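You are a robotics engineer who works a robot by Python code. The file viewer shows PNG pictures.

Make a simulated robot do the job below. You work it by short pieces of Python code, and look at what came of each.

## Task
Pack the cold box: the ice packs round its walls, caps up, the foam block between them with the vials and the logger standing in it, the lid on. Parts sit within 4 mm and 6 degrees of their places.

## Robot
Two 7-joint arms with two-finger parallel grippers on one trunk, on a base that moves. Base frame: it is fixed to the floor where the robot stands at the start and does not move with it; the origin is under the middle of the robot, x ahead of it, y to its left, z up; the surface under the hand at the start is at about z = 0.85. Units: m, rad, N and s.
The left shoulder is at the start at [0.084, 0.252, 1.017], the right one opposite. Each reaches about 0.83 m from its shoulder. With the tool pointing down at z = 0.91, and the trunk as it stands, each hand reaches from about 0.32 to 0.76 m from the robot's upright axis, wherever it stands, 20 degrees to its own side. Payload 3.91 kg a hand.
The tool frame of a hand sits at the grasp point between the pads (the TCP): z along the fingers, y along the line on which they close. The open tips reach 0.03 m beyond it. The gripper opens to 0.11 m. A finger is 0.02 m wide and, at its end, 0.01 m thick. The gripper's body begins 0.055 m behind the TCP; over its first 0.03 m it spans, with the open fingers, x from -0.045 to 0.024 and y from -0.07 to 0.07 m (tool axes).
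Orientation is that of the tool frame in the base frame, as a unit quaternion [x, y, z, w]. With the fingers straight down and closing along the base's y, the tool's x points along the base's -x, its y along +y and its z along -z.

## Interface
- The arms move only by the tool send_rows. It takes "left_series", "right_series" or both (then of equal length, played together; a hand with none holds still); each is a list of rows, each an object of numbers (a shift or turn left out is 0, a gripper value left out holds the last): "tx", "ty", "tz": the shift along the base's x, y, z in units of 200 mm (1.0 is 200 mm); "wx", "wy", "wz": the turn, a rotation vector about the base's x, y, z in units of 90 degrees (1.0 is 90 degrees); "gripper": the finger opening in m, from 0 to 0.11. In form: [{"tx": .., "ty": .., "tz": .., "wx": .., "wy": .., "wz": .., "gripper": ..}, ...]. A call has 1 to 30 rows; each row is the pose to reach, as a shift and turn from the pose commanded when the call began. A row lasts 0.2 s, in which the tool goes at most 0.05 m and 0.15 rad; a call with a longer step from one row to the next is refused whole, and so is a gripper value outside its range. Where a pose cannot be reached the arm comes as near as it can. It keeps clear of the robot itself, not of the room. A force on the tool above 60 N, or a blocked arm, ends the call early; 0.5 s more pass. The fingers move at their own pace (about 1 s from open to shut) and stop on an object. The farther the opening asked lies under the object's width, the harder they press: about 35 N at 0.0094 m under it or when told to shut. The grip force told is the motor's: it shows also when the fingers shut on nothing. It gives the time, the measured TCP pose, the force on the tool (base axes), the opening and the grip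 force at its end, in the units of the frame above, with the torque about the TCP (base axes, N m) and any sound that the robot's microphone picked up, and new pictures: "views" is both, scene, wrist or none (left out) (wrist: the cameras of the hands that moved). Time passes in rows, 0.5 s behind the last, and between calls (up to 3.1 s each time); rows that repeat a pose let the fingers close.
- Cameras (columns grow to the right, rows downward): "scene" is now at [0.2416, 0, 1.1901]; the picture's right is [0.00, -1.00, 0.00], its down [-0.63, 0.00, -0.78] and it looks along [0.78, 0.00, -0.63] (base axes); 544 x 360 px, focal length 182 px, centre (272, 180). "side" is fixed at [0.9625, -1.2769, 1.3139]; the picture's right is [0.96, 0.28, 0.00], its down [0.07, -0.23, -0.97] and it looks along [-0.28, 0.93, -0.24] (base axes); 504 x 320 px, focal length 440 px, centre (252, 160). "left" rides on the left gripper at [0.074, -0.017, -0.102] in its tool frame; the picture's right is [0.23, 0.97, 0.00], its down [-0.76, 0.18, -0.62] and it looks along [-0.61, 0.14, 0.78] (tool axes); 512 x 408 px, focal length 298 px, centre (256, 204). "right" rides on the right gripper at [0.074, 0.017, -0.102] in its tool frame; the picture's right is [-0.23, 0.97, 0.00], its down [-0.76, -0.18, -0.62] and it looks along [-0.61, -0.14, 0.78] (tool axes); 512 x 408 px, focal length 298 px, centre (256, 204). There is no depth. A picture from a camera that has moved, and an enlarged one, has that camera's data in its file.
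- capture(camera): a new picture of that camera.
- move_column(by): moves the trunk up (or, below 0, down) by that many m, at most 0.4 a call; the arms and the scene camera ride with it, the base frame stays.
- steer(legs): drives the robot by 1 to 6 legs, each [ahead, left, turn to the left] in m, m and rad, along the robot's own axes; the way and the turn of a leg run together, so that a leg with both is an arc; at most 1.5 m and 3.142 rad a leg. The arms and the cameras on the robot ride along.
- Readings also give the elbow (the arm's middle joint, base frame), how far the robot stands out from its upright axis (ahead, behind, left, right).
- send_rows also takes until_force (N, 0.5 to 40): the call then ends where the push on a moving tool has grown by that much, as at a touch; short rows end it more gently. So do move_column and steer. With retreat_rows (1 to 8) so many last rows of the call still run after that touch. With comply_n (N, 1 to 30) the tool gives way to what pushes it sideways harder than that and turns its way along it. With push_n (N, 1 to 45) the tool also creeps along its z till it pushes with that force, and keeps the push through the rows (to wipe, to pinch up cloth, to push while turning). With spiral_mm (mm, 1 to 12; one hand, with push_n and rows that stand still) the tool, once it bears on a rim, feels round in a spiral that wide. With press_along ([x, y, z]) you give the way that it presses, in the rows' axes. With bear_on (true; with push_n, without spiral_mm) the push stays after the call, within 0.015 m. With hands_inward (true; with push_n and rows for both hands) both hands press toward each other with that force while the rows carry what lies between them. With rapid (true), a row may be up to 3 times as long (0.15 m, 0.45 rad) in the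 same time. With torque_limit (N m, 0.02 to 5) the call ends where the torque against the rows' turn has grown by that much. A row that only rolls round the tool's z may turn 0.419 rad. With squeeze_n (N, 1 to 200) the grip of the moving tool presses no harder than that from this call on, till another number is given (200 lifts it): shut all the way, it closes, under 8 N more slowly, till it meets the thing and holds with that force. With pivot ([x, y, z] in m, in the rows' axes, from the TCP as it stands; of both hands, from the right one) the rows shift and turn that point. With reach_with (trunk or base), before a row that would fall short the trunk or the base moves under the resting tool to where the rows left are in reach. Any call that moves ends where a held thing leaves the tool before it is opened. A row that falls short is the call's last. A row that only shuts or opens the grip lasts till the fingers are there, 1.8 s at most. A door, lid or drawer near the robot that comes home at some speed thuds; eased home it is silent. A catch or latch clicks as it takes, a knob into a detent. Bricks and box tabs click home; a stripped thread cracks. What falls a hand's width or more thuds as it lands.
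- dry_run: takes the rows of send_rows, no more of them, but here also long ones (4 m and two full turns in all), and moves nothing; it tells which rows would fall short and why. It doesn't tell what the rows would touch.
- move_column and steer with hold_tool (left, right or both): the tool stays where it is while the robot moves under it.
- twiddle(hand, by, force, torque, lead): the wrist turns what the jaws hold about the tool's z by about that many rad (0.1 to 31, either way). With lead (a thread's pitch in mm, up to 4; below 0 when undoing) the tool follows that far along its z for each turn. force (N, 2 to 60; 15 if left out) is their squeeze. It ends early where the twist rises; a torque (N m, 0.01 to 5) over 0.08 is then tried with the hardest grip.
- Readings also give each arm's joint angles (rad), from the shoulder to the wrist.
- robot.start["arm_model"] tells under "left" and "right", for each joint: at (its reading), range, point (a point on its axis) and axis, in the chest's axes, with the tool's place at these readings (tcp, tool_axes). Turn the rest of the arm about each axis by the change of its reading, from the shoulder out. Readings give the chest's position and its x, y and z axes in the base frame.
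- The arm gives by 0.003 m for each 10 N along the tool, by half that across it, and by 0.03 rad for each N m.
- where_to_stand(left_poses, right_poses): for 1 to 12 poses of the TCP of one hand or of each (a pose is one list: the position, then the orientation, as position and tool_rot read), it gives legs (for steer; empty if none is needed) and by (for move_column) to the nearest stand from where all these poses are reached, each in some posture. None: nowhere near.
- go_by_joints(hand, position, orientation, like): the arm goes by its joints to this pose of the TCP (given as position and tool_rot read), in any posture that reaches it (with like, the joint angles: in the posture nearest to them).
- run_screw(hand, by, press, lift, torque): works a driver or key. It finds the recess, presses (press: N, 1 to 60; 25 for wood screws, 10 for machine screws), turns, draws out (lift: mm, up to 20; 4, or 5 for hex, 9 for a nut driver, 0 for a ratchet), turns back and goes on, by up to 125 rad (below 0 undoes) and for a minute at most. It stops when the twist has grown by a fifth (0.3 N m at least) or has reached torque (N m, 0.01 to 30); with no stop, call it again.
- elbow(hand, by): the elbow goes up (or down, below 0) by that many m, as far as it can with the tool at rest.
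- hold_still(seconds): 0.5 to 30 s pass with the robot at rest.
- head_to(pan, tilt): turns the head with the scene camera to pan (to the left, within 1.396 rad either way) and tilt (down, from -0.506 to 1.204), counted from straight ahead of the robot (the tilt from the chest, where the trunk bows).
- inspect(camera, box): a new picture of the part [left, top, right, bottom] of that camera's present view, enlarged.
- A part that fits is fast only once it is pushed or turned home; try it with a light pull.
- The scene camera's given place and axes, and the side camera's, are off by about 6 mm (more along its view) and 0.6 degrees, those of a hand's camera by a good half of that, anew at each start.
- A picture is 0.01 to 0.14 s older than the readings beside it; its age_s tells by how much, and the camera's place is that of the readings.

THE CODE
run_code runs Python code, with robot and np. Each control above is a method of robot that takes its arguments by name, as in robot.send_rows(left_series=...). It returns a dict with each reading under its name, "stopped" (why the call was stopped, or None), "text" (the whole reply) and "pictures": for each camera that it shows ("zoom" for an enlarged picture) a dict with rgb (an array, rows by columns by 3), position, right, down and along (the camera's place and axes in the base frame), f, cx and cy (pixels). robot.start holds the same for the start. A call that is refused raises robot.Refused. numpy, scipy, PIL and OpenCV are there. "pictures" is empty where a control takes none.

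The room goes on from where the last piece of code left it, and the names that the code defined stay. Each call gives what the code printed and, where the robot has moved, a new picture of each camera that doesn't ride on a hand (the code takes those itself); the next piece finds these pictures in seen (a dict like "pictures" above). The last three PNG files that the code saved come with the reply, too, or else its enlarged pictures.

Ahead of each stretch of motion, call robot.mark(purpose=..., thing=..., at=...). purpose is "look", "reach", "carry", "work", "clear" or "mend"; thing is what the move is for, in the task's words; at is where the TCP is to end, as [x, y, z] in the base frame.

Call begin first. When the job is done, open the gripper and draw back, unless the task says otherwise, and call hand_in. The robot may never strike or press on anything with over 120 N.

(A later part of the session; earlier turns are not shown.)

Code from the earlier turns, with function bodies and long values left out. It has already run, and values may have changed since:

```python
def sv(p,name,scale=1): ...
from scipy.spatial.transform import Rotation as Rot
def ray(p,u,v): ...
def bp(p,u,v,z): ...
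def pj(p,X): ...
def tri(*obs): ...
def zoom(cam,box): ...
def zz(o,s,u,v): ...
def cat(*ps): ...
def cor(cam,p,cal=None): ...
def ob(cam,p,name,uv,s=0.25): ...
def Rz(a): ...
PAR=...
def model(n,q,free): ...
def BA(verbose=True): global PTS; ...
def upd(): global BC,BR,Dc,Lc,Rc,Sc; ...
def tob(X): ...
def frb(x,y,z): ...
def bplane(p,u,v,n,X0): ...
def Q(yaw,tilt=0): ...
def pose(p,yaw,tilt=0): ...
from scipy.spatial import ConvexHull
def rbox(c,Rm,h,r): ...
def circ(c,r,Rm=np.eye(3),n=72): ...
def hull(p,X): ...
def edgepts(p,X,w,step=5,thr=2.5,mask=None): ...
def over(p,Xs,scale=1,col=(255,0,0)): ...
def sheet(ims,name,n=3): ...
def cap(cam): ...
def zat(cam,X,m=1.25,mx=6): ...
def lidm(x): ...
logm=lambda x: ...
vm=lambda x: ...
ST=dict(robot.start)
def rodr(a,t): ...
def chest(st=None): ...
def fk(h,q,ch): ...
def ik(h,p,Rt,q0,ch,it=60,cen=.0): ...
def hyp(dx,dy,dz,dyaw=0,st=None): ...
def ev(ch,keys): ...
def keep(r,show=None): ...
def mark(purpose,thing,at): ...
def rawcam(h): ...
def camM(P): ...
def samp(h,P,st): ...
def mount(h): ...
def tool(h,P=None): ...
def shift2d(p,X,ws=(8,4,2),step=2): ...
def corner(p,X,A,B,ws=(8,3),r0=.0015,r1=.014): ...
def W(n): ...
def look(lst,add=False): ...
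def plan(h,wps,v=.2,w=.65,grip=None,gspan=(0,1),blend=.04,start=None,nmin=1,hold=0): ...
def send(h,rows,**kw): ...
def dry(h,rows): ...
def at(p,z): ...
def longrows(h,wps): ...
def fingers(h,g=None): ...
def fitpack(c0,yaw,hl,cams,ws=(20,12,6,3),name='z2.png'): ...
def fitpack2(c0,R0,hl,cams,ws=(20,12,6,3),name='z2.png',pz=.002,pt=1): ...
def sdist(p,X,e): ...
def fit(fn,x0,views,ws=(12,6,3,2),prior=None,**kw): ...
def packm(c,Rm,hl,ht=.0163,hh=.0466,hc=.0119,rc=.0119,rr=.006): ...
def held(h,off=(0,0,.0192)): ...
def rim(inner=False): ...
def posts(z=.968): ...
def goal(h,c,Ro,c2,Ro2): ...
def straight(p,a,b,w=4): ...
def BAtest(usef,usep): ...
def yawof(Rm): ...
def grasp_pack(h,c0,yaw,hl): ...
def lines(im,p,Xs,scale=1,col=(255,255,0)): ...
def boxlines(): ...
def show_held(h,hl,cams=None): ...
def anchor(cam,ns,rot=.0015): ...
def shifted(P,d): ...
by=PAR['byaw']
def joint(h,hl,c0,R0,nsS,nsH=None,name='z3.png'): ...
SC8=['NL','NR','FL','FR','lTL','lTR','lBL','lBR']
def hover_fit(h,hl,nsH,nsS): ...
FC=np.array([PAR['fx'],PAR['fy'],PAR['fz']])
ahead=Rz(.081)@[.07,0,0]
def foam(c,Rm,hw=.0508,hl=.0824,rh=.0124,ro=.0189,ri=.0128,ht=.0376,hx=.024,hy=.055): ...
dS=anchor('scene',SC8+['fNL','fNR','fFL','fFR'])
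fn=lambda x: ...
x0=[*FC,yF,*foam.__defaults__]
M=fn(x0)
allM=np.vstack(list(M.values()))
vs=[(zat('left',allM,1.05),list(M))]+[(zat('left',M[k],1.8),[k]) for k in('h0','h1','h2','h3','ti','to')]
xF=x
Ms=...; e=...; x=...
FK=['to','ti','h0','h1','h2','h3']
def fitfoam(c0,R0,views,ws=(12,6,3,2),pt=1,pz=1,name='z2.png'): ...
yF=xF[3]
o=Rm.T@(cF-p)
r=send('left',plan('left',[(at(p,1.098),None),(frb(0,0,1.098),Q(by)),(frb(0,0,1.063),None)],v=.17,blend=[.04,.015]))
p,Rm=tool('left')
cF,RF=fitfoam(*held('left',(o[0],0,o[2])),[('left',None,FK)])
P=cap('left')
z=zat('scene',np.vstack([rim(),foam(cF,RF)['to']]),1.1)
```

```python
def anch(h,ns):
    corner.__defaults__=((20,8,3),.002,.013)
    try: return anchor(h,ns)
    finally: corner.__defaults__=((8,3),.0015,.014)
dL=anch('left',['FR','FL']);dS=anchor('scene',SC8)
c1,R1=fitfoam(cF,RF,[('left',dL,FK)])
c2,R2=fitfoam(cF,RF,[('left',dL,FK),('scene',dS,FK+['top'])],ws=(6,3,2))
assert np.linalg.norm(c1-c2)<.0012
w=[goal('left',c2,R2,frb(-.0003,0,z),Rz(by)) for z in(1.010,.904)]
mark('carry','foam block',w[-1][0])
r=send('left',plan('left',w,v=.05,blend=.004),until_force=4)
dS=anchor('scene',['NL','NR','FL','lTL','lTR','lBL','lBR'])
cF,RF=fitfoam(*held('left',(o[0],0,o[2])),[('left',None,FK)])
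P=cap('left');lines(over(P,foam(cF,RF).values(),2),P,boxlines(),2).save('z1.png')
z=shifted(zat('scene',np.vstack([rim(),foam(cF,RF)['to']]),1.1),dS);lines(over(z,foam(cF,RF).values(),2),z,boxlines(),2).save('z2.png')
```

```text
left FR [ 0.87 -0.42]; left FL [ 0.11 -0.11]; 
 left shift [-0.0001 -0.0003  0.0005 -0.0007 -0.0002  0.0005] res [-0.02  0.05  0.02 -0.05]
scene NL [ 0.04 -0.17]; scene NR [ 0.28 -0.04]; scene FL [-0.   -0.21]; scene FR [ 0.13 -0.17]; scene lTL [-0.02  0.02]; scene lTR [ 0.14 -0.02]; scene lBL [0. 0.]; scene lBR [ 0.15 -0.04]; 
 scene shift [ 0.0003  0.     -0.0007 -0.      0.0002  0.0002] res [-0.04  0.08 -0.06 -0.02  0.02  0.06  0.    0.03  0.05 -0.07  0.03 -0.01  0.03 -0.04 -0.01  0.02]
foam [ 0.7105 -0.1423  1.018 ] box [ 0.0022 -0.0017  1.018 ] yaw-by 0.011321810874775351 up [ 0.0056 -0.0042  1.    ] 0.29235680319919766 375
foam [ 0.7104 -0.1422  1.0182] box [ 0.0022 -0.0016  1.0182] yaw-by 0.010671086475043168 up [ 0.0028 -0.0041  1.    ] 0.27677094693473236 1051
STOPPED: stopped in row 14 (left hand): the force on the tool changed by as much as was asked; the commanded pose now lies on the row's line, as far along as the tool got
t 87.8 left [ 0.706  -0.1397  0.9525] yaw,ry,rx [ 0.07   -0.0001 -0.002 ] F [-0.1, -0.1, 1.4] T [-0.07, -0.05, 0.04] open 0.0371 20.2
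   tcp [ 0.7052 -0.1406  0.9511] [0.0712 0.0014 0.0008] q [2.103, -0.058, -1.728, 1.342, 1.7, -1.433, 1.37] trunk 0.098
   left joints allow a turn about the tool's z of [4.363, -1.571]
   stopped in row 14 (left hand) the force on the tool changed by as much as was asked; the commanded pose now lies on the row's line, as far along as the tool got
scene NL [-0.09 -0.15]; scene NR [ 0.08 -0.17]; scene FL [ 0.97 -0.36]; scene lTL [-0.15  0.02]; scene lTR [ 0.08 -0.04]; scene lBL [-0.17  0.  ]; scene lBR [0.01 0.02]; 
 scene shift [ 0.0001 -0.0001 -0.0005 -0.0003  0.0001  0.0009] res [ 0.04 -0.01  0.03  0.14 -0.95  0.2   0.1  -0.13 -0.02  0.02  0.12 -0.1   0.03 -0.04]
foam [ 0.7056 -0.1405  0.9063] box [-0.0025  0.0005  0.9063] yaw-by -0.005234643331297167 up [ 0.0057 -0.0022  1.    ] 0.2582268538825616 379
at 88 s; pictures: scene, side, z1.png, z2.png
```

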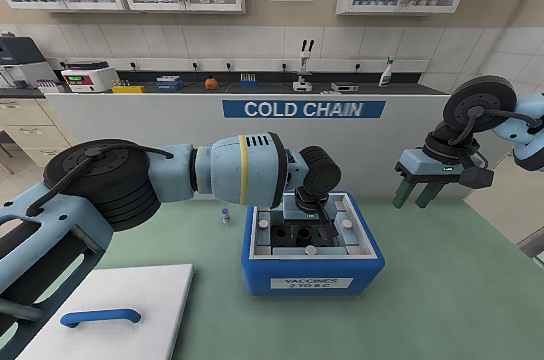

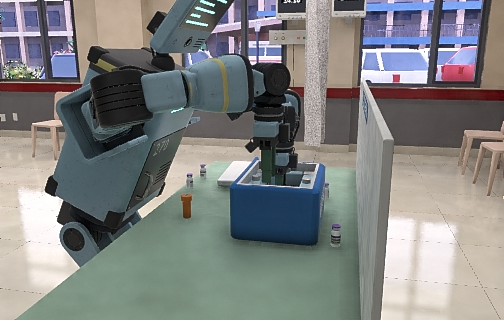

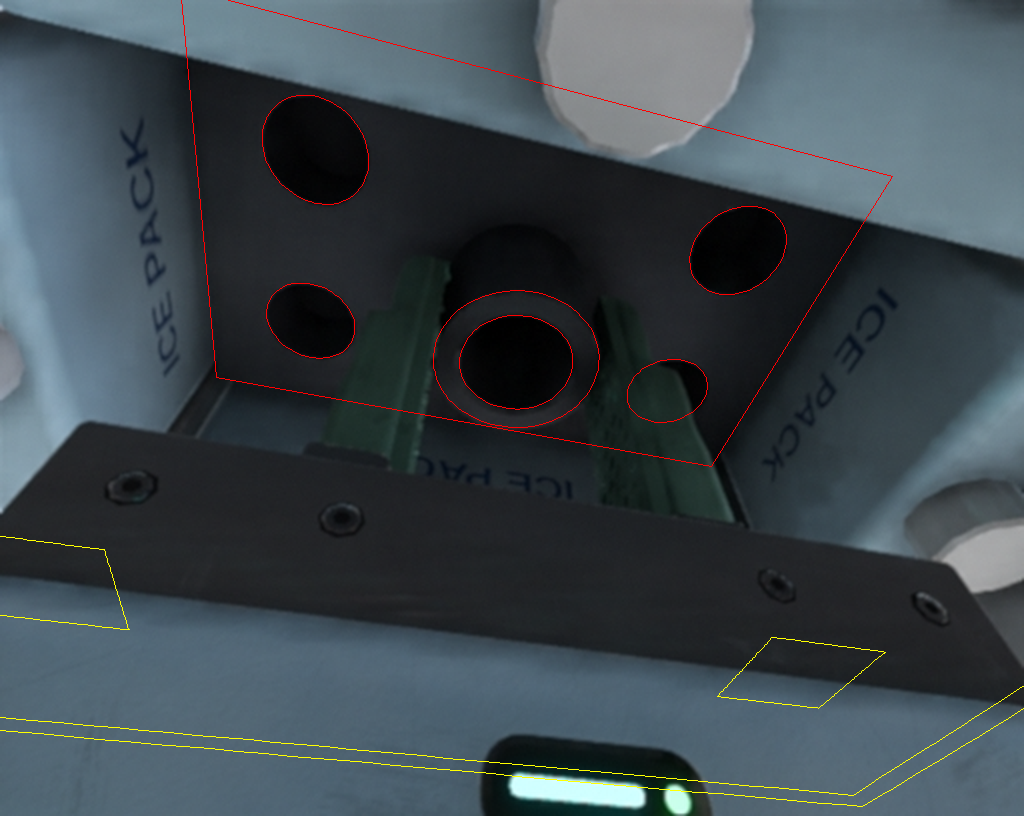

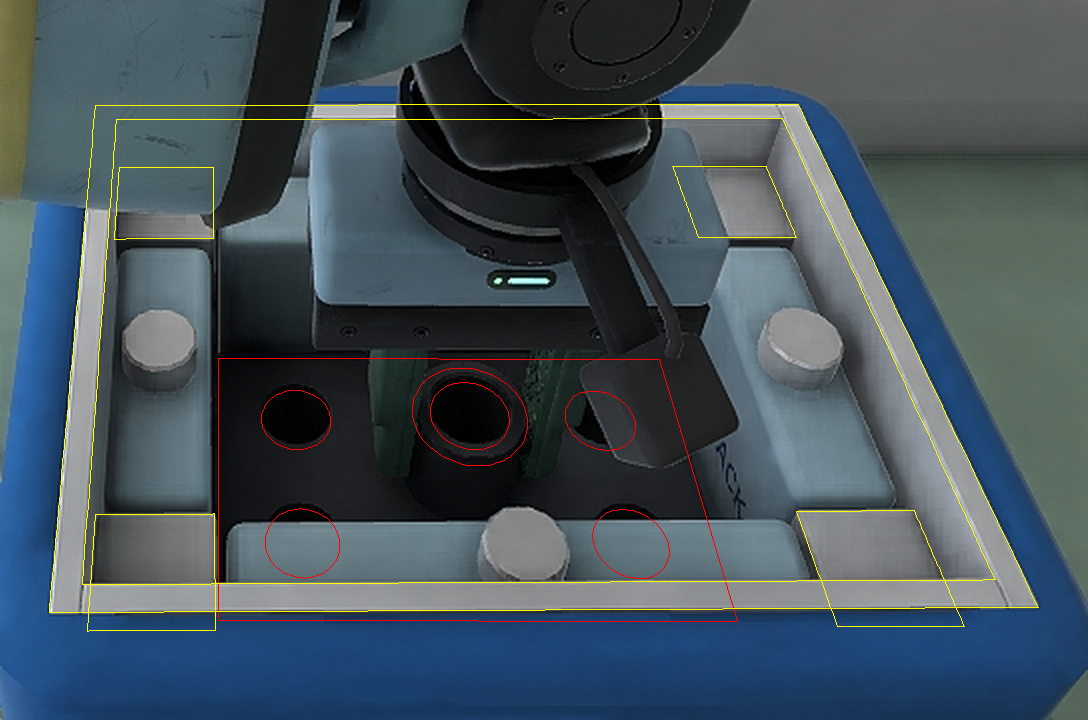

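```python
c2,R2=fitfoam(cF+[.001,0,.001],RF,[('scene',dS,['h0','ti','to','top'])],ws=(6,3,2),pt=1e-4,pz=.0001,name='z3.png')
def fing2(h,t=.015,hw=.01,g=None):
    p,Rm=tool(h);g=(ST[h+'_opening'] if g is None else g)/2
    return [np.array([[x,s*y,zq] for x in(-hw,hw) for y in(g,g+t) for zq in(0,-.03)])@Rm.T+p for s in(1,-1)]
M=fingers('right')+fing2('right')
sheet([over(zat(k,np.vstack(M),1.3),M,1.5) for k in('right','scene','side')],'z1.png',2)
M=fingers('left')+fing2('left');z=zat('scene',np.vstack(M),1.3);z['rgb']=np.clip(z['rgb']*2.5,0,255);over(z,M,2).save('z2.png')
```

```text
foam [ 0.7087 -0.14    0.9073] box [0.0007 0.0008 0.9073] yaw-by 0.001669010234102583 up [ 0.0057 -0.0022  1.    ] 0.35042227391164715 345
at 88 s; pictures: z3.png, z1.png, z2.png
```

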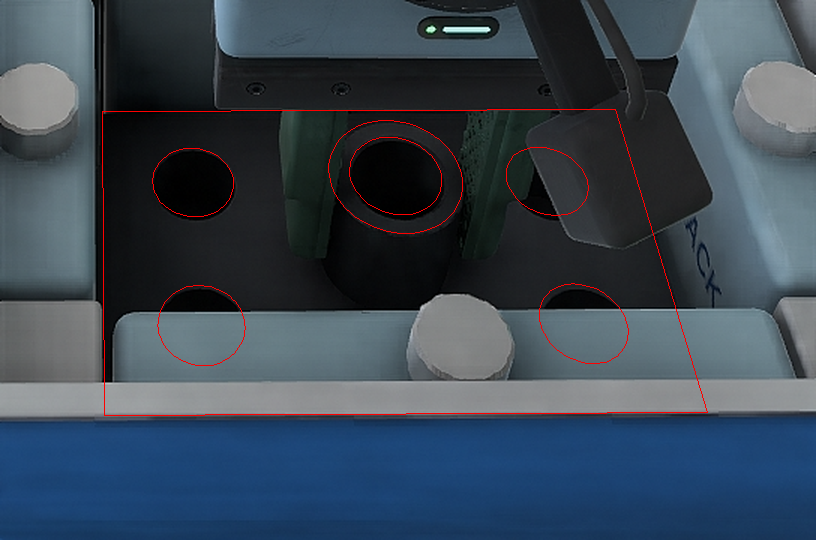

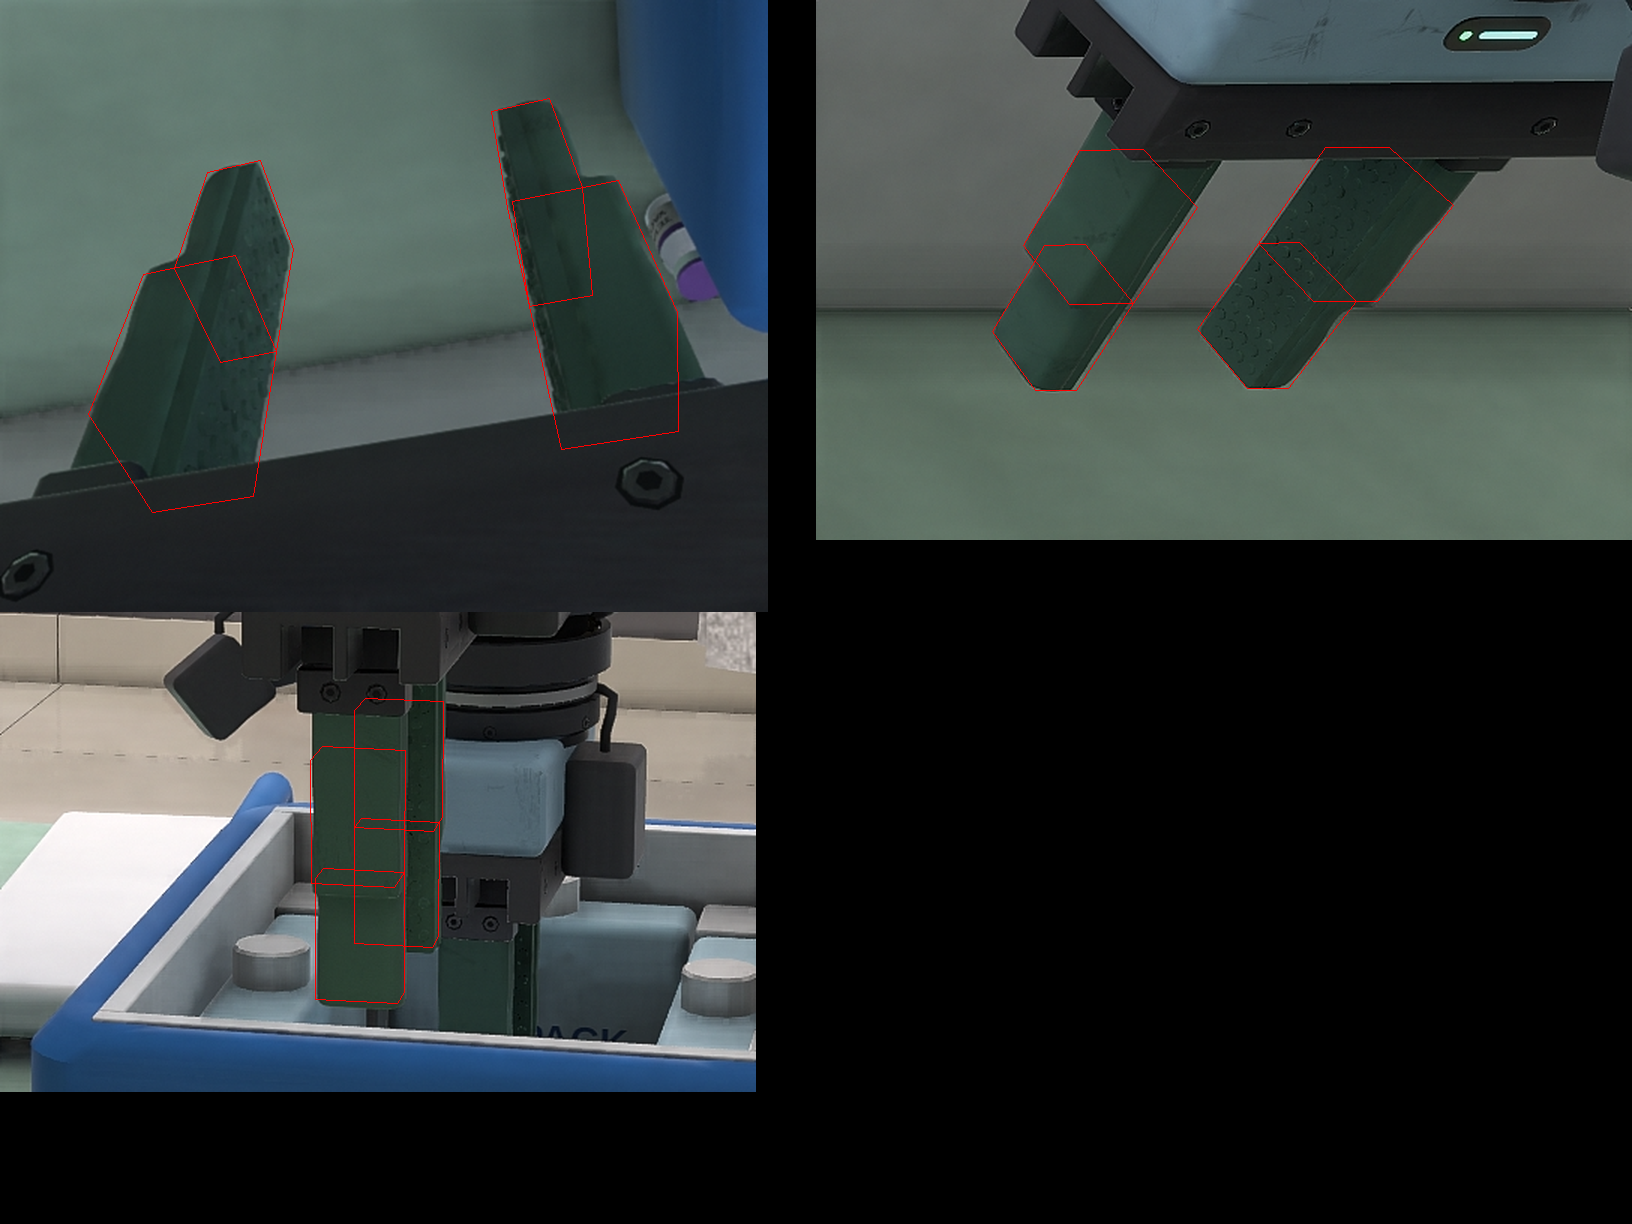

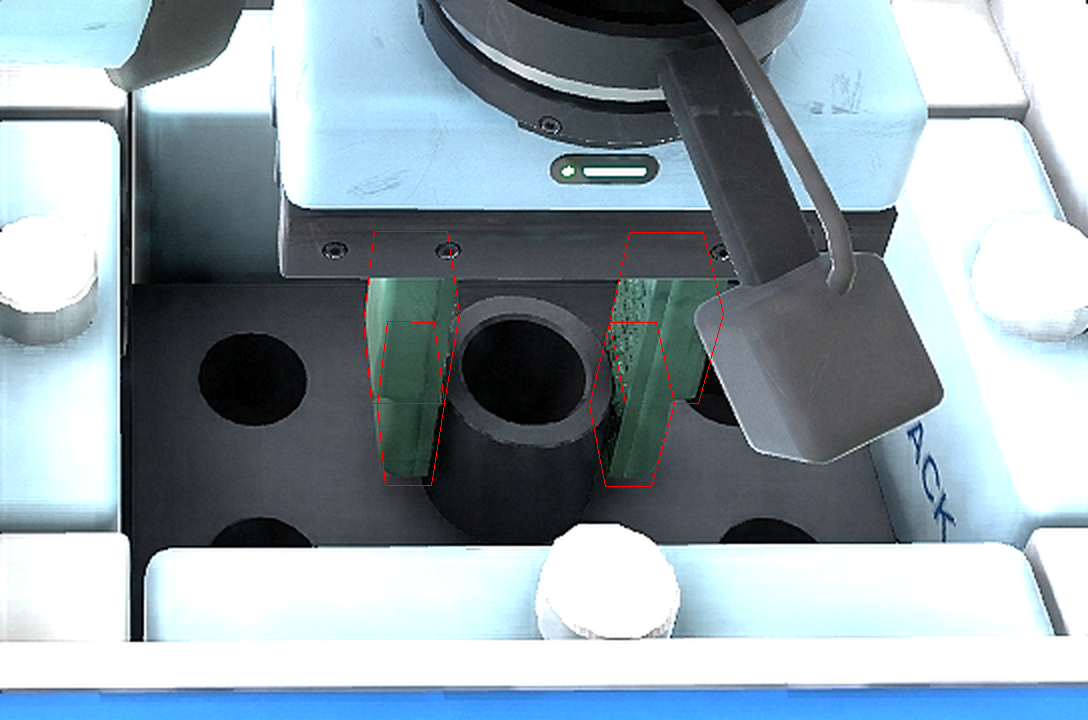

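```python
p,Rm=tool('left');v3=PTS['v3']
mark('clear','foam block',at(p,1.055))
r=send('left',[{'gripper':.05}])
mark('reach','vial',v3+[0,0,.02])
r=send('left',plan('left',[(at(p,1.06),None),(at(v3,1.06),Q(by)),(v3+[0,0,.048],None)],blend=[.03,.035],grip=.04,gspan=(.35,1)))
def vial(c,Rm,rc=.0104,rb=.0116,H=.0535,hs=.017):
    c=np.array(c);u=Rm[:,2]
    return {'c':np.vstack([circ(c-u*.0003,rc,Rm),circ(c-u*.003,rc,Rm)]),'b':np.vstack([circ(c-u*hs,rb,Rm),circ(c-u*(H-.0015),rb,Rm)])}
def fitvial(c0,R0,views,ws=(14,7,3,2),pt=1e-4,pz=1,name='z2.png',parts=['c','b']):
    fn=lambda x:vial(x[:3],Rot.from_rotvec([x[3],x[4],0]).as_matrix()@R0);x0=[*c0,0,0];allM=np.vstack(list(fn(x0).values()))
    vs=[(shifted(zat(k,allM,1.5),np.zeros(6) if d is None else d),parts) for k,d in views]
    x,e,m=fit(fn,x0,vs,ws=ws,step=3,prior=[1,1,pz,pt,pt]);Ro=Rot.from_rotvec([x[3],x[4],0]).as_matrix()@R0
    print('vial',x[:3],'up',Ro[:,2],e,m);sheet([over(p,fn(x).values(),1.5) for p,_ in vs],name);return x[:3],Ro
cV,RV=fitvial(v3,np.eye(3),[('left',None)],ws=(20,10,4,2))
dS=anchor('scene',SC8)
cF,RF=fitfoam(frb(0,0,.908),Rz(by),[('scene',dS,['h0','h1','ti','to'])],ws=(6,3,2),pt=1e-4,pz=.0001,name='z3.png')
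sv(cap('left'),'z1.png')
```

```text
t 88.5 left [ 0.7068 -0.1393  0.9515] yaw,ry,rx [ 0.07   -0.0001 -0.002 ] F [0.0, 0.7, 0.7] T [-0.04, -0.04, -0.01] open 0.0502 0.0
   tcp [ 0.7072 -0.1398  0.9515] [ 0.0707 -0.0015 -0.0021] q [2.103, -0.054, -1.728, 1.346, 1.698, -1.433, 1.37] trunk 0.098
   left_mean force [-0.32, 0.36, 0.26]
   right_mean force [-0.13, 0.2, -0.37]
   left joints allow a turn about the tool's z of [4.363, -1.571]
t 91.4 left [0.7999 0.0966 0.9492] yaw,ry,rx [0.076  0.0001 0.002 ] F [-0.4, -0.2, 0.3] T [0.03, 0.01, -0.02] open 0.04 0.0
   tcp [0.8001 0.0967 0.9488] [0.079  0.0002 0.0009] q [2.065, 0.415, -1.716, 1.33, 1.649, -1.468, 0.902] trunk 0.098
   left joints allow a turn about the tool's z of [3.84, -2.094]
vial [0.8025 0.0964 0.9007] up [ 0. -0.  1.] 0.31669093955682115 230
scene NL [-0.03 -0.12]; scene NR [ 0.04 -0.31]; scene FL [-0.02 -0.21]; scene FR [ 0.05 -0.19]; scene lTL [-0.04 -0.08]; scene lTR [ 0.04 -0.02]; scene lBL [-0.17 -0.1 ]; scene lBR [ 0.04 -0.02]; 
 scene shift [ 0.0001 -0.0001 -0.0006 -0.      0.0001  0.    ] res [-0.05 -0.01  0.02  0.18 -0.03  0.06 -0.03  0.04 -0.01 -0.03 -0.01 -0.09  0.12  0.   -0.02 -0.08]
foam [ 0.707  -0.1404  0.908 ] box [-0.0011  0.0005  0.908 ] yaw-by -0.007031012939759468 up [ 0. -0.  1.] 0.29301047339740194 253
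at 91 s; pictures: scene, side, z2.png, z3.png, z1.png
```

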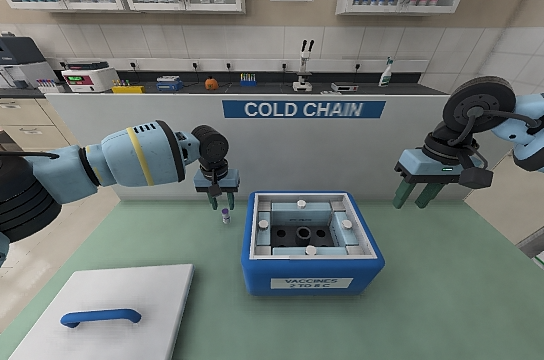

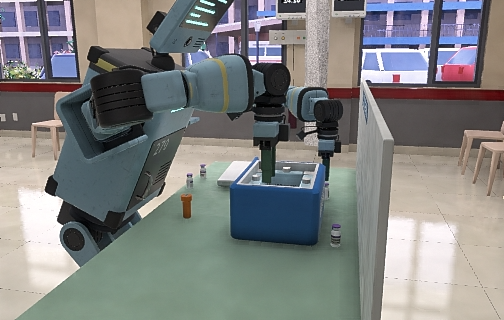

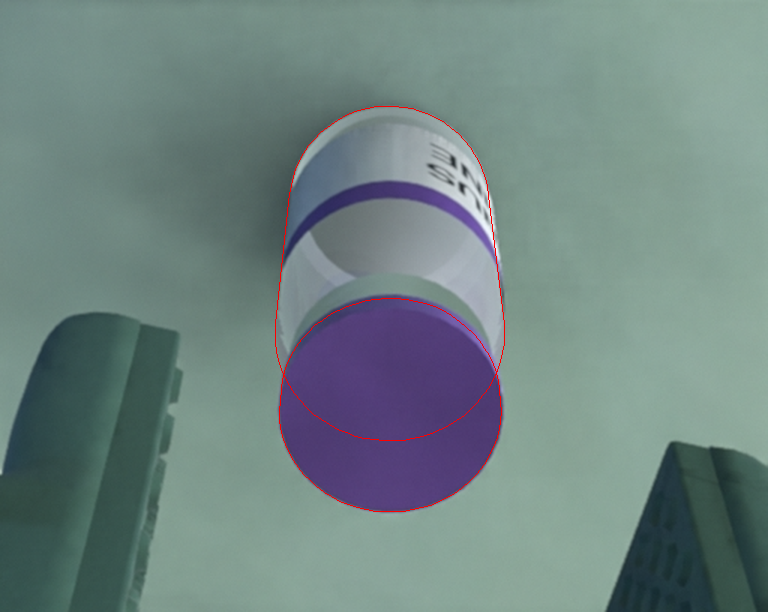

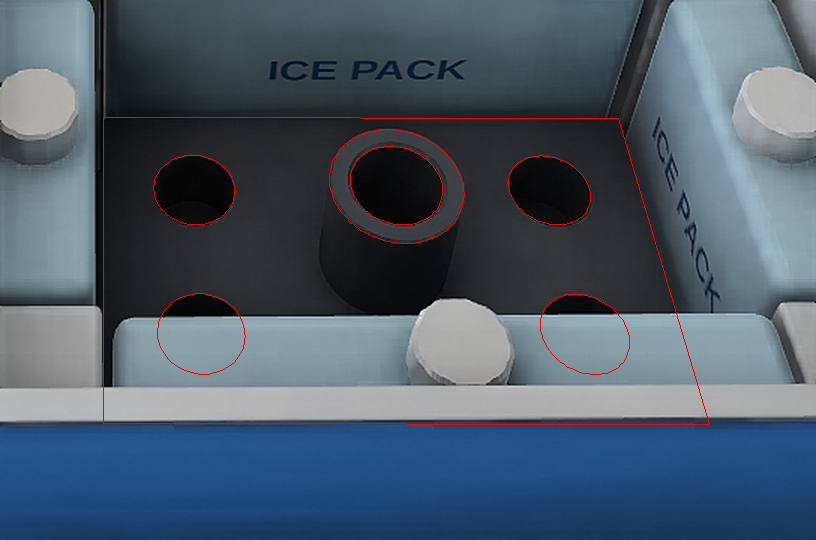

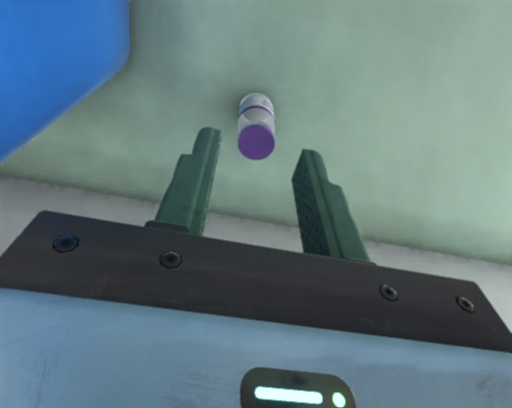

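```python
def grasp_vial(h,c,rot=None):
    t=c+[0,0,.0197];mark('reach','vial',t)
    send(h,plan(h,[(t,rot)],v=.06))
    c,_=fitvial(c,np.eye(3),[(h,None)],ws=(20,10,4,2));p,Rm=tool(h);o=Rm.T@(c-p);print('in tool',o)
    assert abs(o[0])<.003 and abs(o[1])<.002 and o[2]<.0225
    r=send(h,[{'gripper':0.0}],squeeze_n=15)
    assert .016<r[h+'_opening']<.025
    return o
def hole(i,c=None,Ro=None):
    a,b=[(1,1),(1,-1),(-1,1),(-1,-1)][i];return (cF if c is None else c)+(RF if Ro is None else Ro)@np.array([a*.0239,b*.0546,0])
o=grasp_vial('left',cV)
p,Rm=tool('left');H=hole(0)
mark('carry','vial',at(H,.957))
r=send('left',plan('left',[(at(p,1.09),None),(at(H,1.09),None),(at(H,.993),None)],v=.17,blend=[.04,.025]))
cV,RV=fitvial(*held('left',(o[0],0,o[2])),[('left',None)],pt=1)
c1,R1=fitfoam(cF,RF,[('left',None,FK)],pt=.001,name='z3.png')
def bright(p,g=2.2):
    q=dict(p);q['rgb']=(255*(p['rgb']/255.)**(1/g));q.pop('_g',None);return q
M=list(vial(cV,RV).values())+[foam(c1,R1)['h0']]
sheet([over(bright(zat(k,np.vstack(M),1.4)),M,1.5) for k in('left','scene')],'z1.png')
print('bottom-hole',cV-RV[:,2]*.0535-hole(0,c1,R1))
```

```text
t 92.8 left [0.804  0.0941 0.9221] yaw,ry,rx [0.076  0.0001 0.002 ] F [0.0, -0.4, 0.7] T [0.01, 0.0, -0.02] open 0.04 0.0
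   tcp [0.804  0.0951 0.9219] [ 0.0803 -0.0021  0.0016] q [2.019, 0.398, -1.723, 1.299, 1.618, -1.431, 0.892] trunk 0.098
   left joints allow a turn about the tool's z of [3.84, -2.094]
vial [0.8023 0.0966 0.9004] up [-0. -0.  1.] 0.28451478912813855 223
in tool [0.0017 0.0016 0.0215]
t 94.4 left [0.804  0.0944 0.9222] yaw,ry,rx [ 0.076  -0.0019  0.0021] F [-0.3, 0.5, 0.6] T [-0.01, 0.0, -0.01] open 0.0199 13.4
   tcp [0.804  0.0953 0.9219] [ 0.0805 -0.0026  0.0015] q [2.018, 0.398, -1.723, 1.299, 1.618, -1.431, 0.892] trunk 0.098
   left_mean force [0.01, 0.26, -0.09]
   right_mean force [-0.04, -0.08, -0.06]
   left joints allow a turn about the tool's z of [3.84, -2.094]
t 97.8 left [ 0.727  -0.0822  0.9926] yaw,ry,rx [ 0.076  -0.0019  0.0021] F [0.0, -1.6, -0.2] T [-0.01, 0.04, -0.02] open 0.0199 13.1
   tcp [ 0.7258 -0.0837  0.9939] [ 0.0787 -0.0025  0.0023] q [2.161, 0.087, -1.681, 1.41, 1.733, -1.503, 1.304] trunk 0.098
   left joints allow a turn about the tool's z of [4.189, -1.745]
vial [ 0.7228 -0.0842  0.9747] up [-0.0103 -0.028   0.9996] 0.23057139885433742 260
foam [ 0.7068 -0.1398  0.9082] box [-0.0012  0.0012  0.9082] yaw-by -0.006267748112621568 up [ 0.     -0.0029  1.    ] 0.24717007729319906 366
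bottom-hole [-0.0033  0.0008  0.0129]
at 98 s; pictures: scene, side, z2.png, z3.png, z1.png
```

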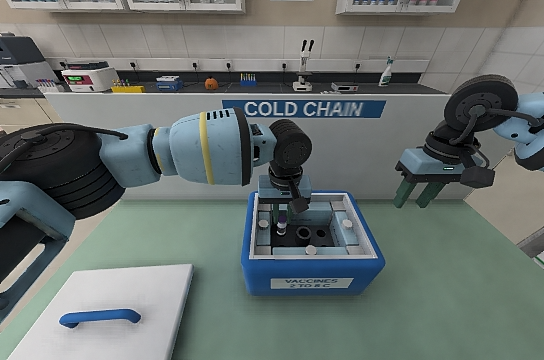

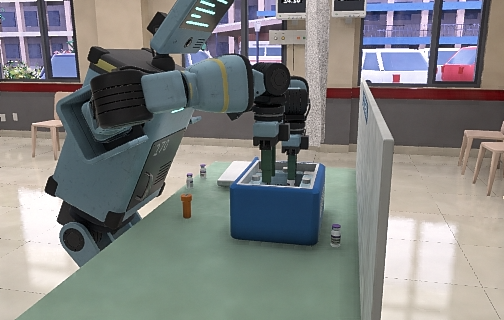

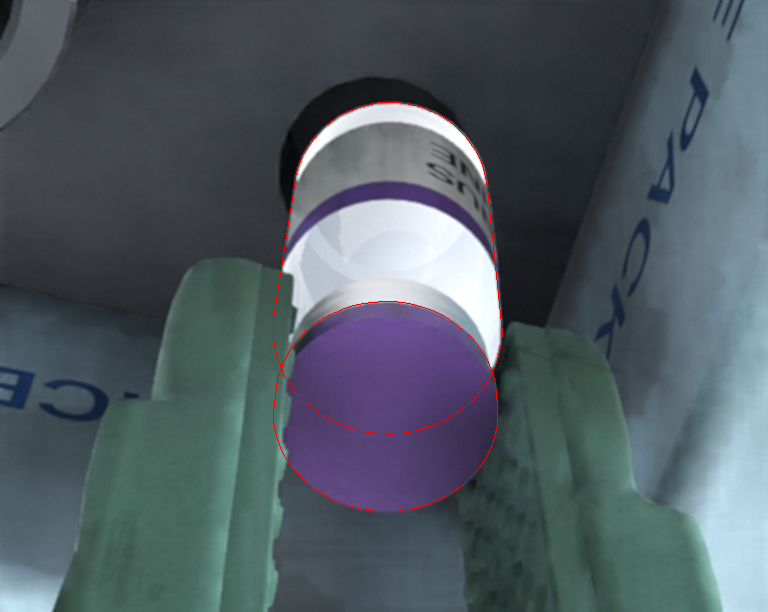

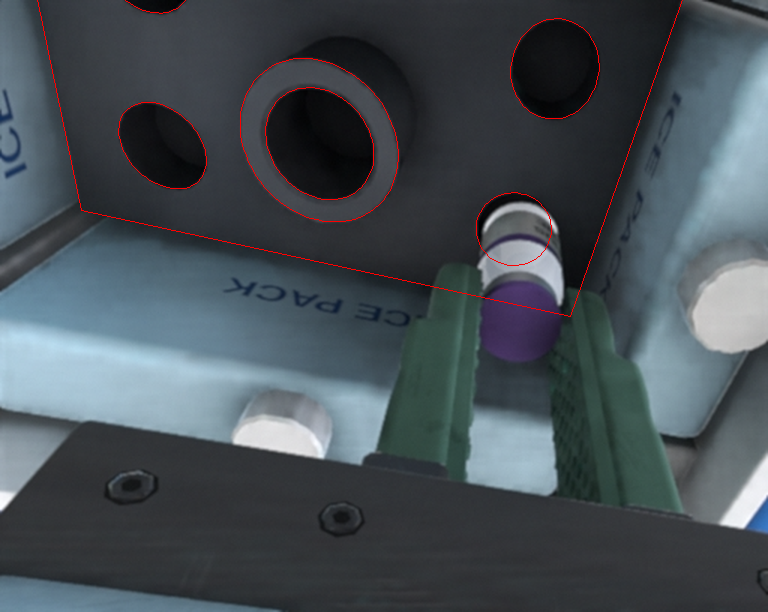

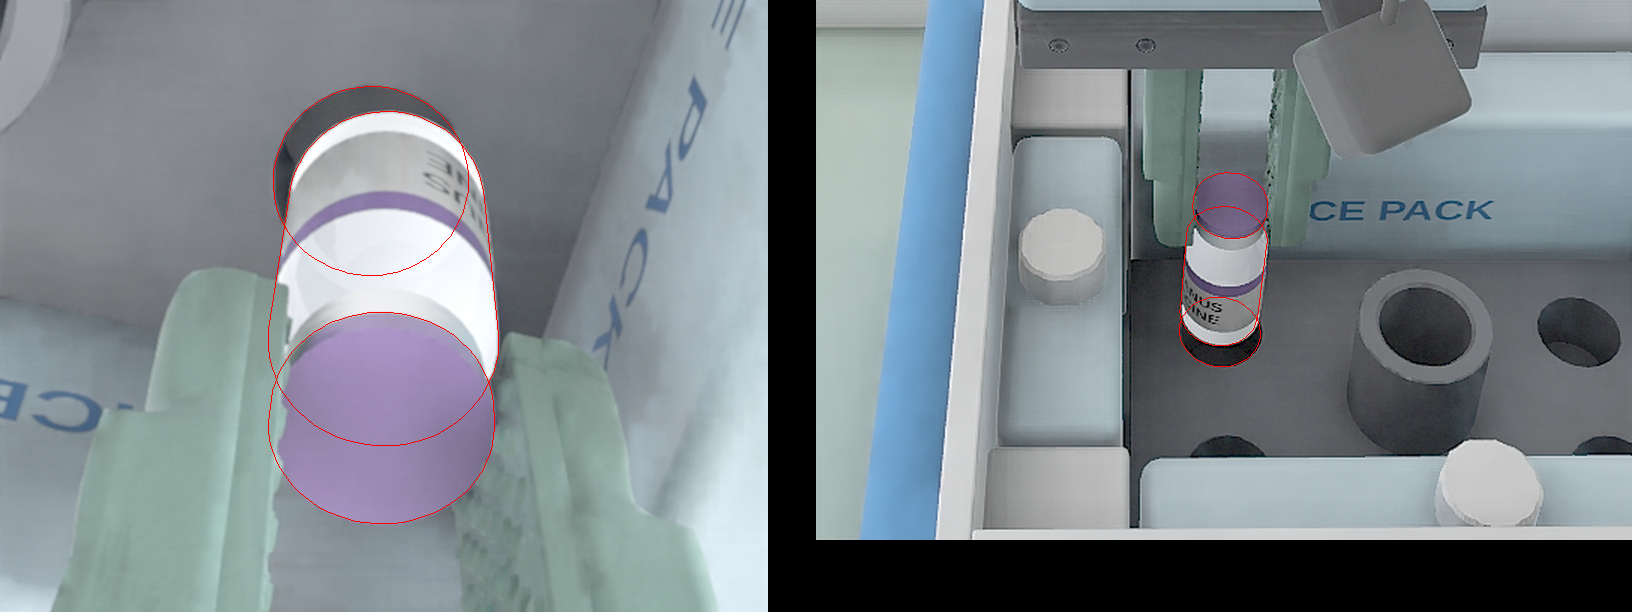

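```python
def nofinger(h,p,m=3):
    Hs=[ConvexHull(pj(p,X)).equations for X in fingers(h,ST[h+'_opening']-.001)+fing2(h,g=ST[h+'_opening']-.001)]
    return lambda P:np.all([(P@e[:,:2].T+e[:,2]).max(1)>m for e in Hs],0)
def rel(h,i,c0,R0,zt,mdl=None,Hh=.0535,sk=('to','ti','h0','h1'),hk=FK,scene=True,sz=.0002):
    global cF1,RF1
    mdl=mdl or vial;hn='ti' if i is None else 'h%d'%i;parts=list(mdl(c0,R0))
    p,Rm=tool(h)
    M=foam(cF,RF);vs=[(bright(zat(h,M[k],1.7),1.6),[k]) for k in hk if (np.abs(pj(cap(h),M[k].mean(0))-[256,125])<[256,135]).all()]
    for v,_ in vs: v['mask']=nofinger(h,v)
    f=lambda x:foam(x[:3],Rz(x[3]));x,e,m=fit(f,[*cF,yawof(RF)],vs,ws=(24,10,4,2),step=3);cF1,RF1=x[:3],Rz(x[3]);print('foam(hand)',tob(cF1),x[3]-PAR['byaw'],e,m)
    ims=[over(v,f(x).values(),.75) for v,_ in vs];sheet(ims,'z2.png')
    allM=np.vstack(list(mdl(c0,R0).values())+[f(x)[hn]]);vh=zat(h,allM,1.3);vh['mask']=nofinger(h,vh);V_=[(vh,parts)]
    if scene:
        zs=bright(zat('scene',np.vstack([M[k] for k in sk]+[allM]),1.1),1.6)
        d,e,m=fit(lambda d:foam(cF1-d,RF1),[0,0,0],[(zs,list(sk))],ws=(8,4,2),step=2,prior=[.0004]*3);print('scene shift',d,e)
        vS=shifted(zat('scene',allM,1.3),np.r_[d,0,0,0]);vS['mask']=nofinger(h,vS,1);V_.append((vS,parts))
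    c0=c0+Rm[:,2]*(zt-Rm[:,2]@(c0-p));g=lambda x:mdl(x[:3],Rot.from_rotvec([x[3],x[4],0]).as_matrix()@R0)
    Hc=f(x)[hn].mean(0)
    for s in(1,sz):
        y,e,m=fit(g,[*c0,0,0],V_,ws=(14,6,3,2),step=2,prior=[1,1,s,1,1]);Ro=Rot.from_rotvec([y[3],y[4],0]).as_matrix()@R0
        print('in tool',Rm.T@(y[:3]-p),'up',Ro[:,2],'bottom-hole',y[:3]-Ro[:,2]*Hh-Hc,'top-hole',y[:3]-Hc,round(e,2),m)
    sheet([over(bright(v,1.6),list(g(y).values())+[f(x)[hn]],1.5) for v,_ in V_],'z1.png')
    return y[:3],Ro,Hc
cV,RV,Hc=rel('left',0,cV,RV,.0202)
```

```text
foam(hand) [-0.0013  0.0011  0.908 ] -0.0066756292416617485 0.514937599926256 948
scene shift [ 0.0006  0.0003 -0.0017] 0.38303579515132924
in tool [ 0.003  -0.0003  0.0194] up [-0.0104 -0.0277  0.9996] bottom-hole [-0.0032  0.0009  0.0131] top-hole [-0.0038 -0.0006  0.0665] 0.25 416
in tool [ 0.003  -0.0003  0.0194] up [-0.0104 -0.0277  0.9996] bottom-hole [-0.0032  0.0009  0.0131] top-hole [-0.0038 -0.0006  0.0665] 0.25 416
at 98 s; pictures: z2.png, z1.png
```

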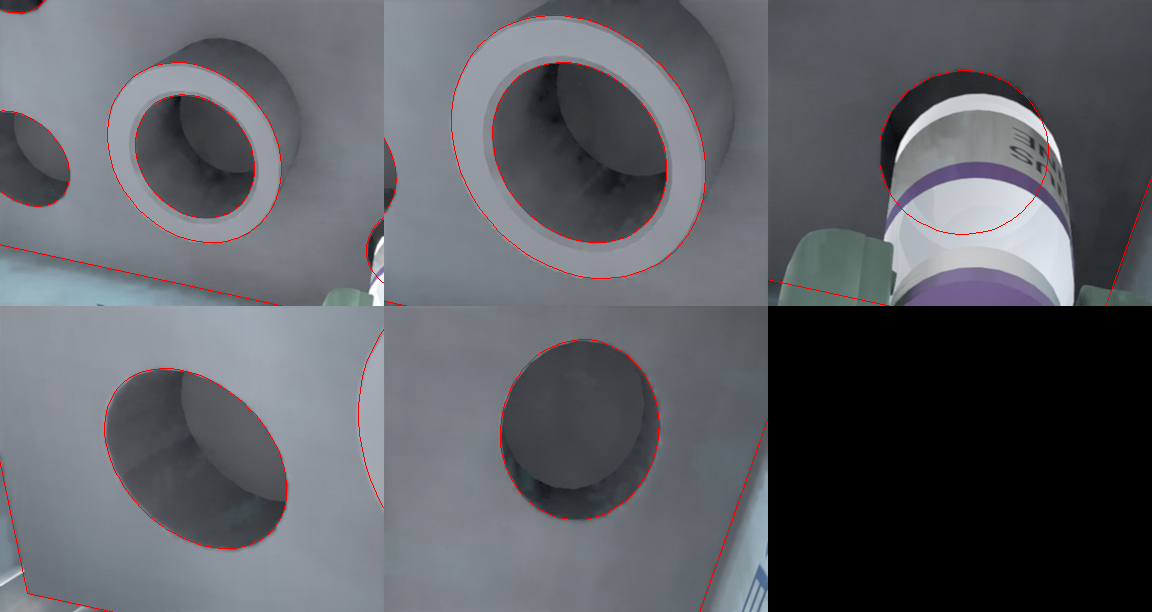

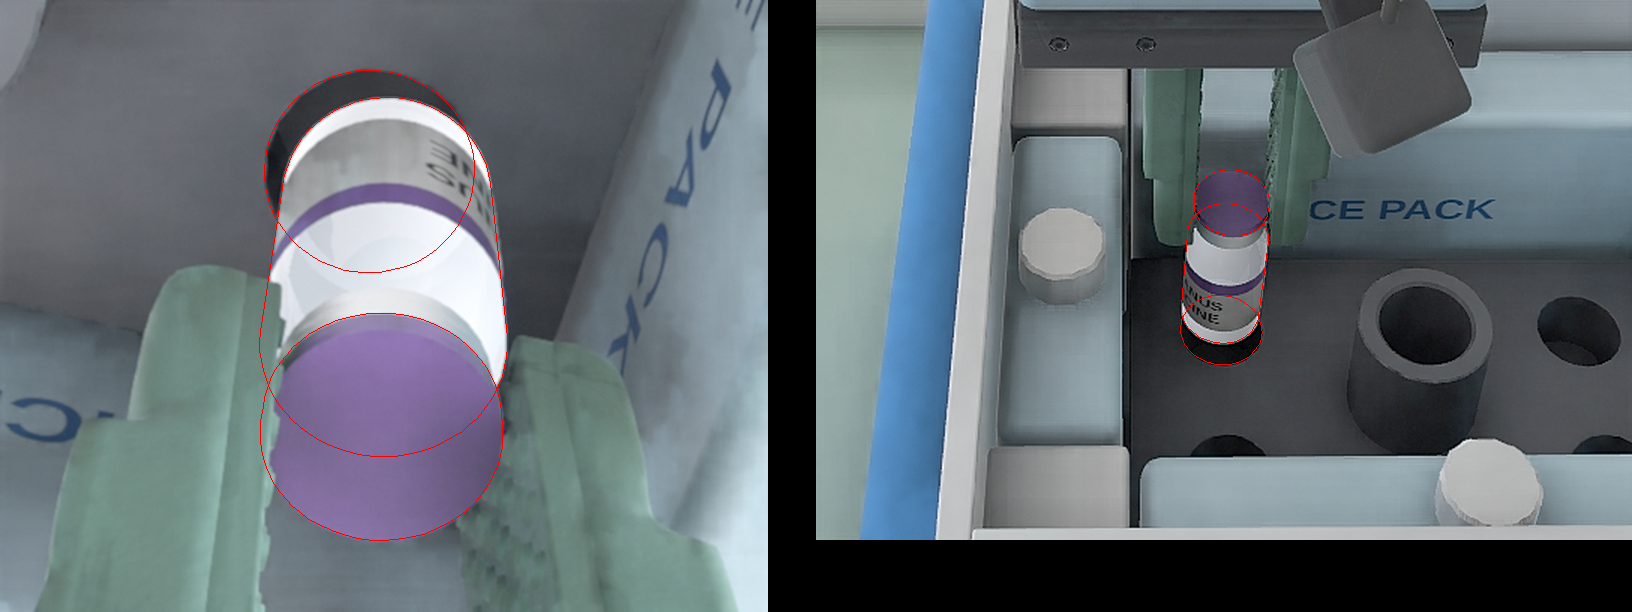

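```python
def shiftrows(h,ds,v=.03,blend=.002,nmin=2):
    p,_=tool(h);return plan(h,[(p+np.array(d),None) for d in ds],v=v,blend=blend,nmin=nmin)
def intool(h,c,Ro):
    p,Rm=tool(h);return Rm.T@(c-p),Rm.T@Ro
def fromtool(h,T):
    p,Rm=tool(h);return p+Rm@T[0],Rm@T[1]
TV=intool('left',cV,RV)
e=cV-RV[:,2]*.0535-Hc
r=send('left',shiftrows('left',[[-e[0],-e[1],.007-e[2]],[-e[0],-e[1],.003-e[2]]],nmin=3))
cV,RV,Hc=rel('left',0,*fromtool('left',TV),TV[0][2])
```

```text
t 99.1 left [ 0.73   -0.0828  0.984 ] yaw,ry,rx [ 0.076  -0.0019  0.0021] F [0.0, -0.5, -0.3] T [-0.03, 0.02, 0.04] open 0.0199 13.3
   tcp [ 0.7289 -0.0844  0.9817] [ 0.0805 -0.0024  0.0022] q [2.143, 0.084, -1.688, 1.396, 1.719, -1.491, 1.293] trunk 0.098
   left joints allow a turn about the tool's z of [4.189, -1.745]
foam(hand) [-0.0014  0.0005  0.9058] -0.004747372508439485 0.5333896240983478 930
scene shift [ 0.0006 -0.0003 -0.0041] 0.3911344740397169
in tool [ 0.0031 -0.0003  0.0191] up [-0.0106 -0.0278  0.9996] bottom-hole [0.     0.0007 0.0033] top-hole [-0.0006 -0.0008  0.0568] 0.25 415
in tool [ 0.0031 -0.0003  0.0191] up [-0.0105 -0.0279  0.9996] bottom-hole [0.     0.0007 0.0033] top-hole [-0.0006 -0.0008  0.0567] 0.24 415
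at 99 s; pictures: scene, side, z2.png, z1.png
```

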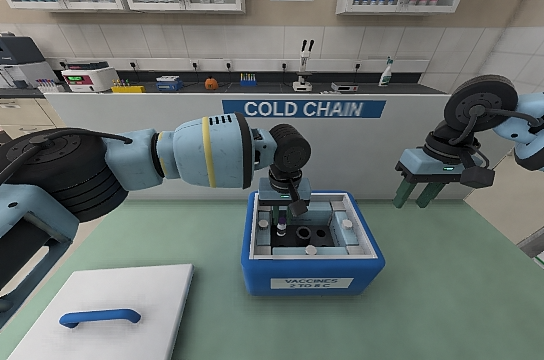

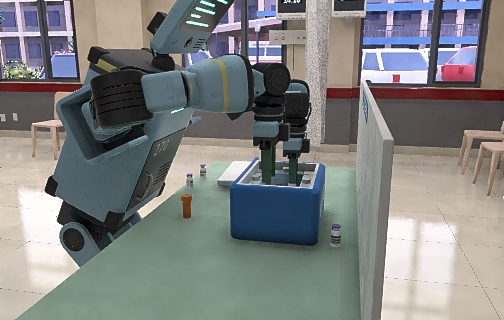

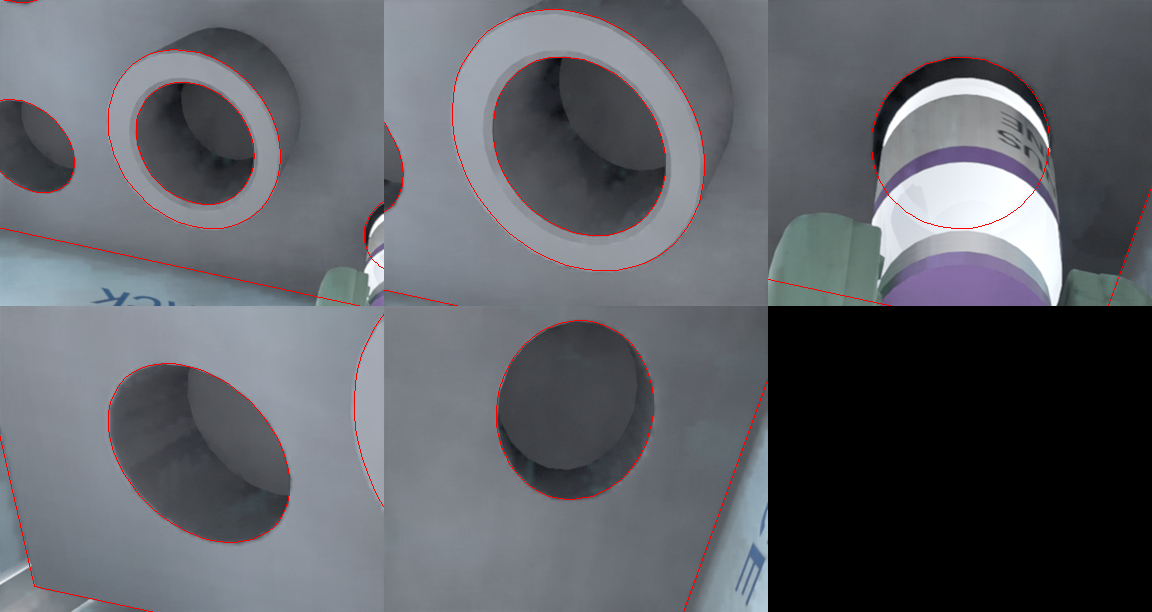

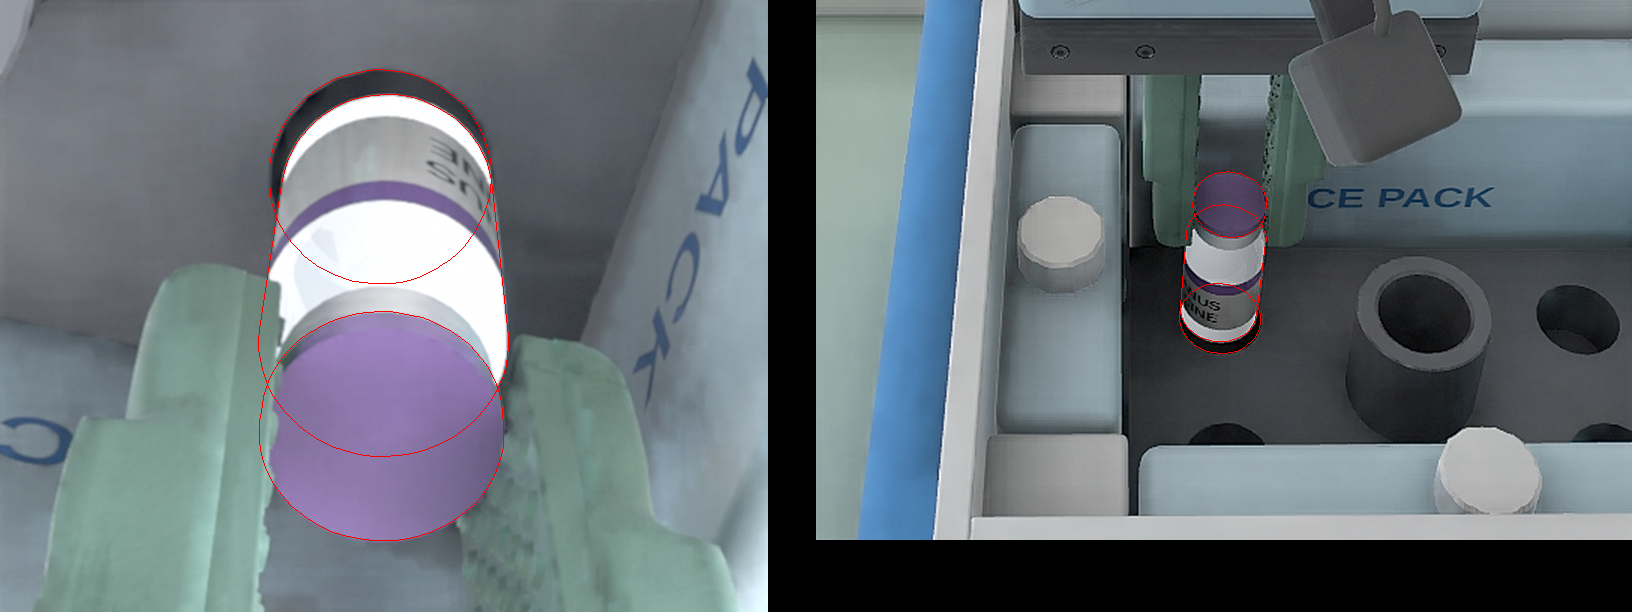

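```python
e=cV-RV[:,2]*.0535-Hc
r=send('left',shiftrows('left',[[-e[0],-e[1],-.002],[-e[0]+.0002,-e[1]+.0005,-.029-e[2]]],v=.02,blend=.001),until_force=3)
cV,RV,Hc=rel('left',0,*fromtool('left',TV),TV[0][2])
c_,R_=fromtool('left',TV);print('depth by tool',c_-R_[:,2]*.0535-Hc)
```

```text
STOPPED: stopped in row 9 (left hand): the force on the tool changed by as much as was asked; the commanded pose now lies on the row's line, as far along as the tool got
t 101.5 left [ 0.7294 -0.085   0.9571] yaw,ry,rx [0.076  0.0001 0.002 ] F [-0.9, -0.2, 0.7] T [-0.01, 0.02, 0.0] open 0.0199 13.6
   tcp [ 0.7291 -0.0866  0.9576] [0.0783 0.0006 0.0007] q [2.103, 0.075, -1.717, 1.391, 1.688, -1.452, 1.297] trunk 0.098
   left joints allow a turn about the tool's z of [4.189, -1.745]
   stopped in row 9 (left hand) the force on the tool changed by as much as was asked; the commanded pose now lies on the row's line, as far along as the tool got
foam(hand) [-0.0017 -0.0006  0.9079] -0.008198360059982576 0.5539154994944653 940
scene shift [-0.0001 -0.0011 -0.0015] 0.4419841374093991
in tool [0.0011 0.0001 0.0231] up [-0.1163 -0.0717  0.9906] bottom-hole [ 0.0077  0.0027 -0.0264] top-hole [ 0.0015 -0.0011  0.0266] 0.47 193
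in tool [ 0.0029 -0.0003  0.0195] up [-0.0229 -0.0323  0.9992] bottom-hole [ 0.001   0.0001 -0.0234] top-hole [-0.0003 -0.0017  0.0301] 0.24 232
depth by tool [ 0.0001 -0.0003 -0.0232]
at 101 s; pictures: scene, side, z2.png, z1.png
```

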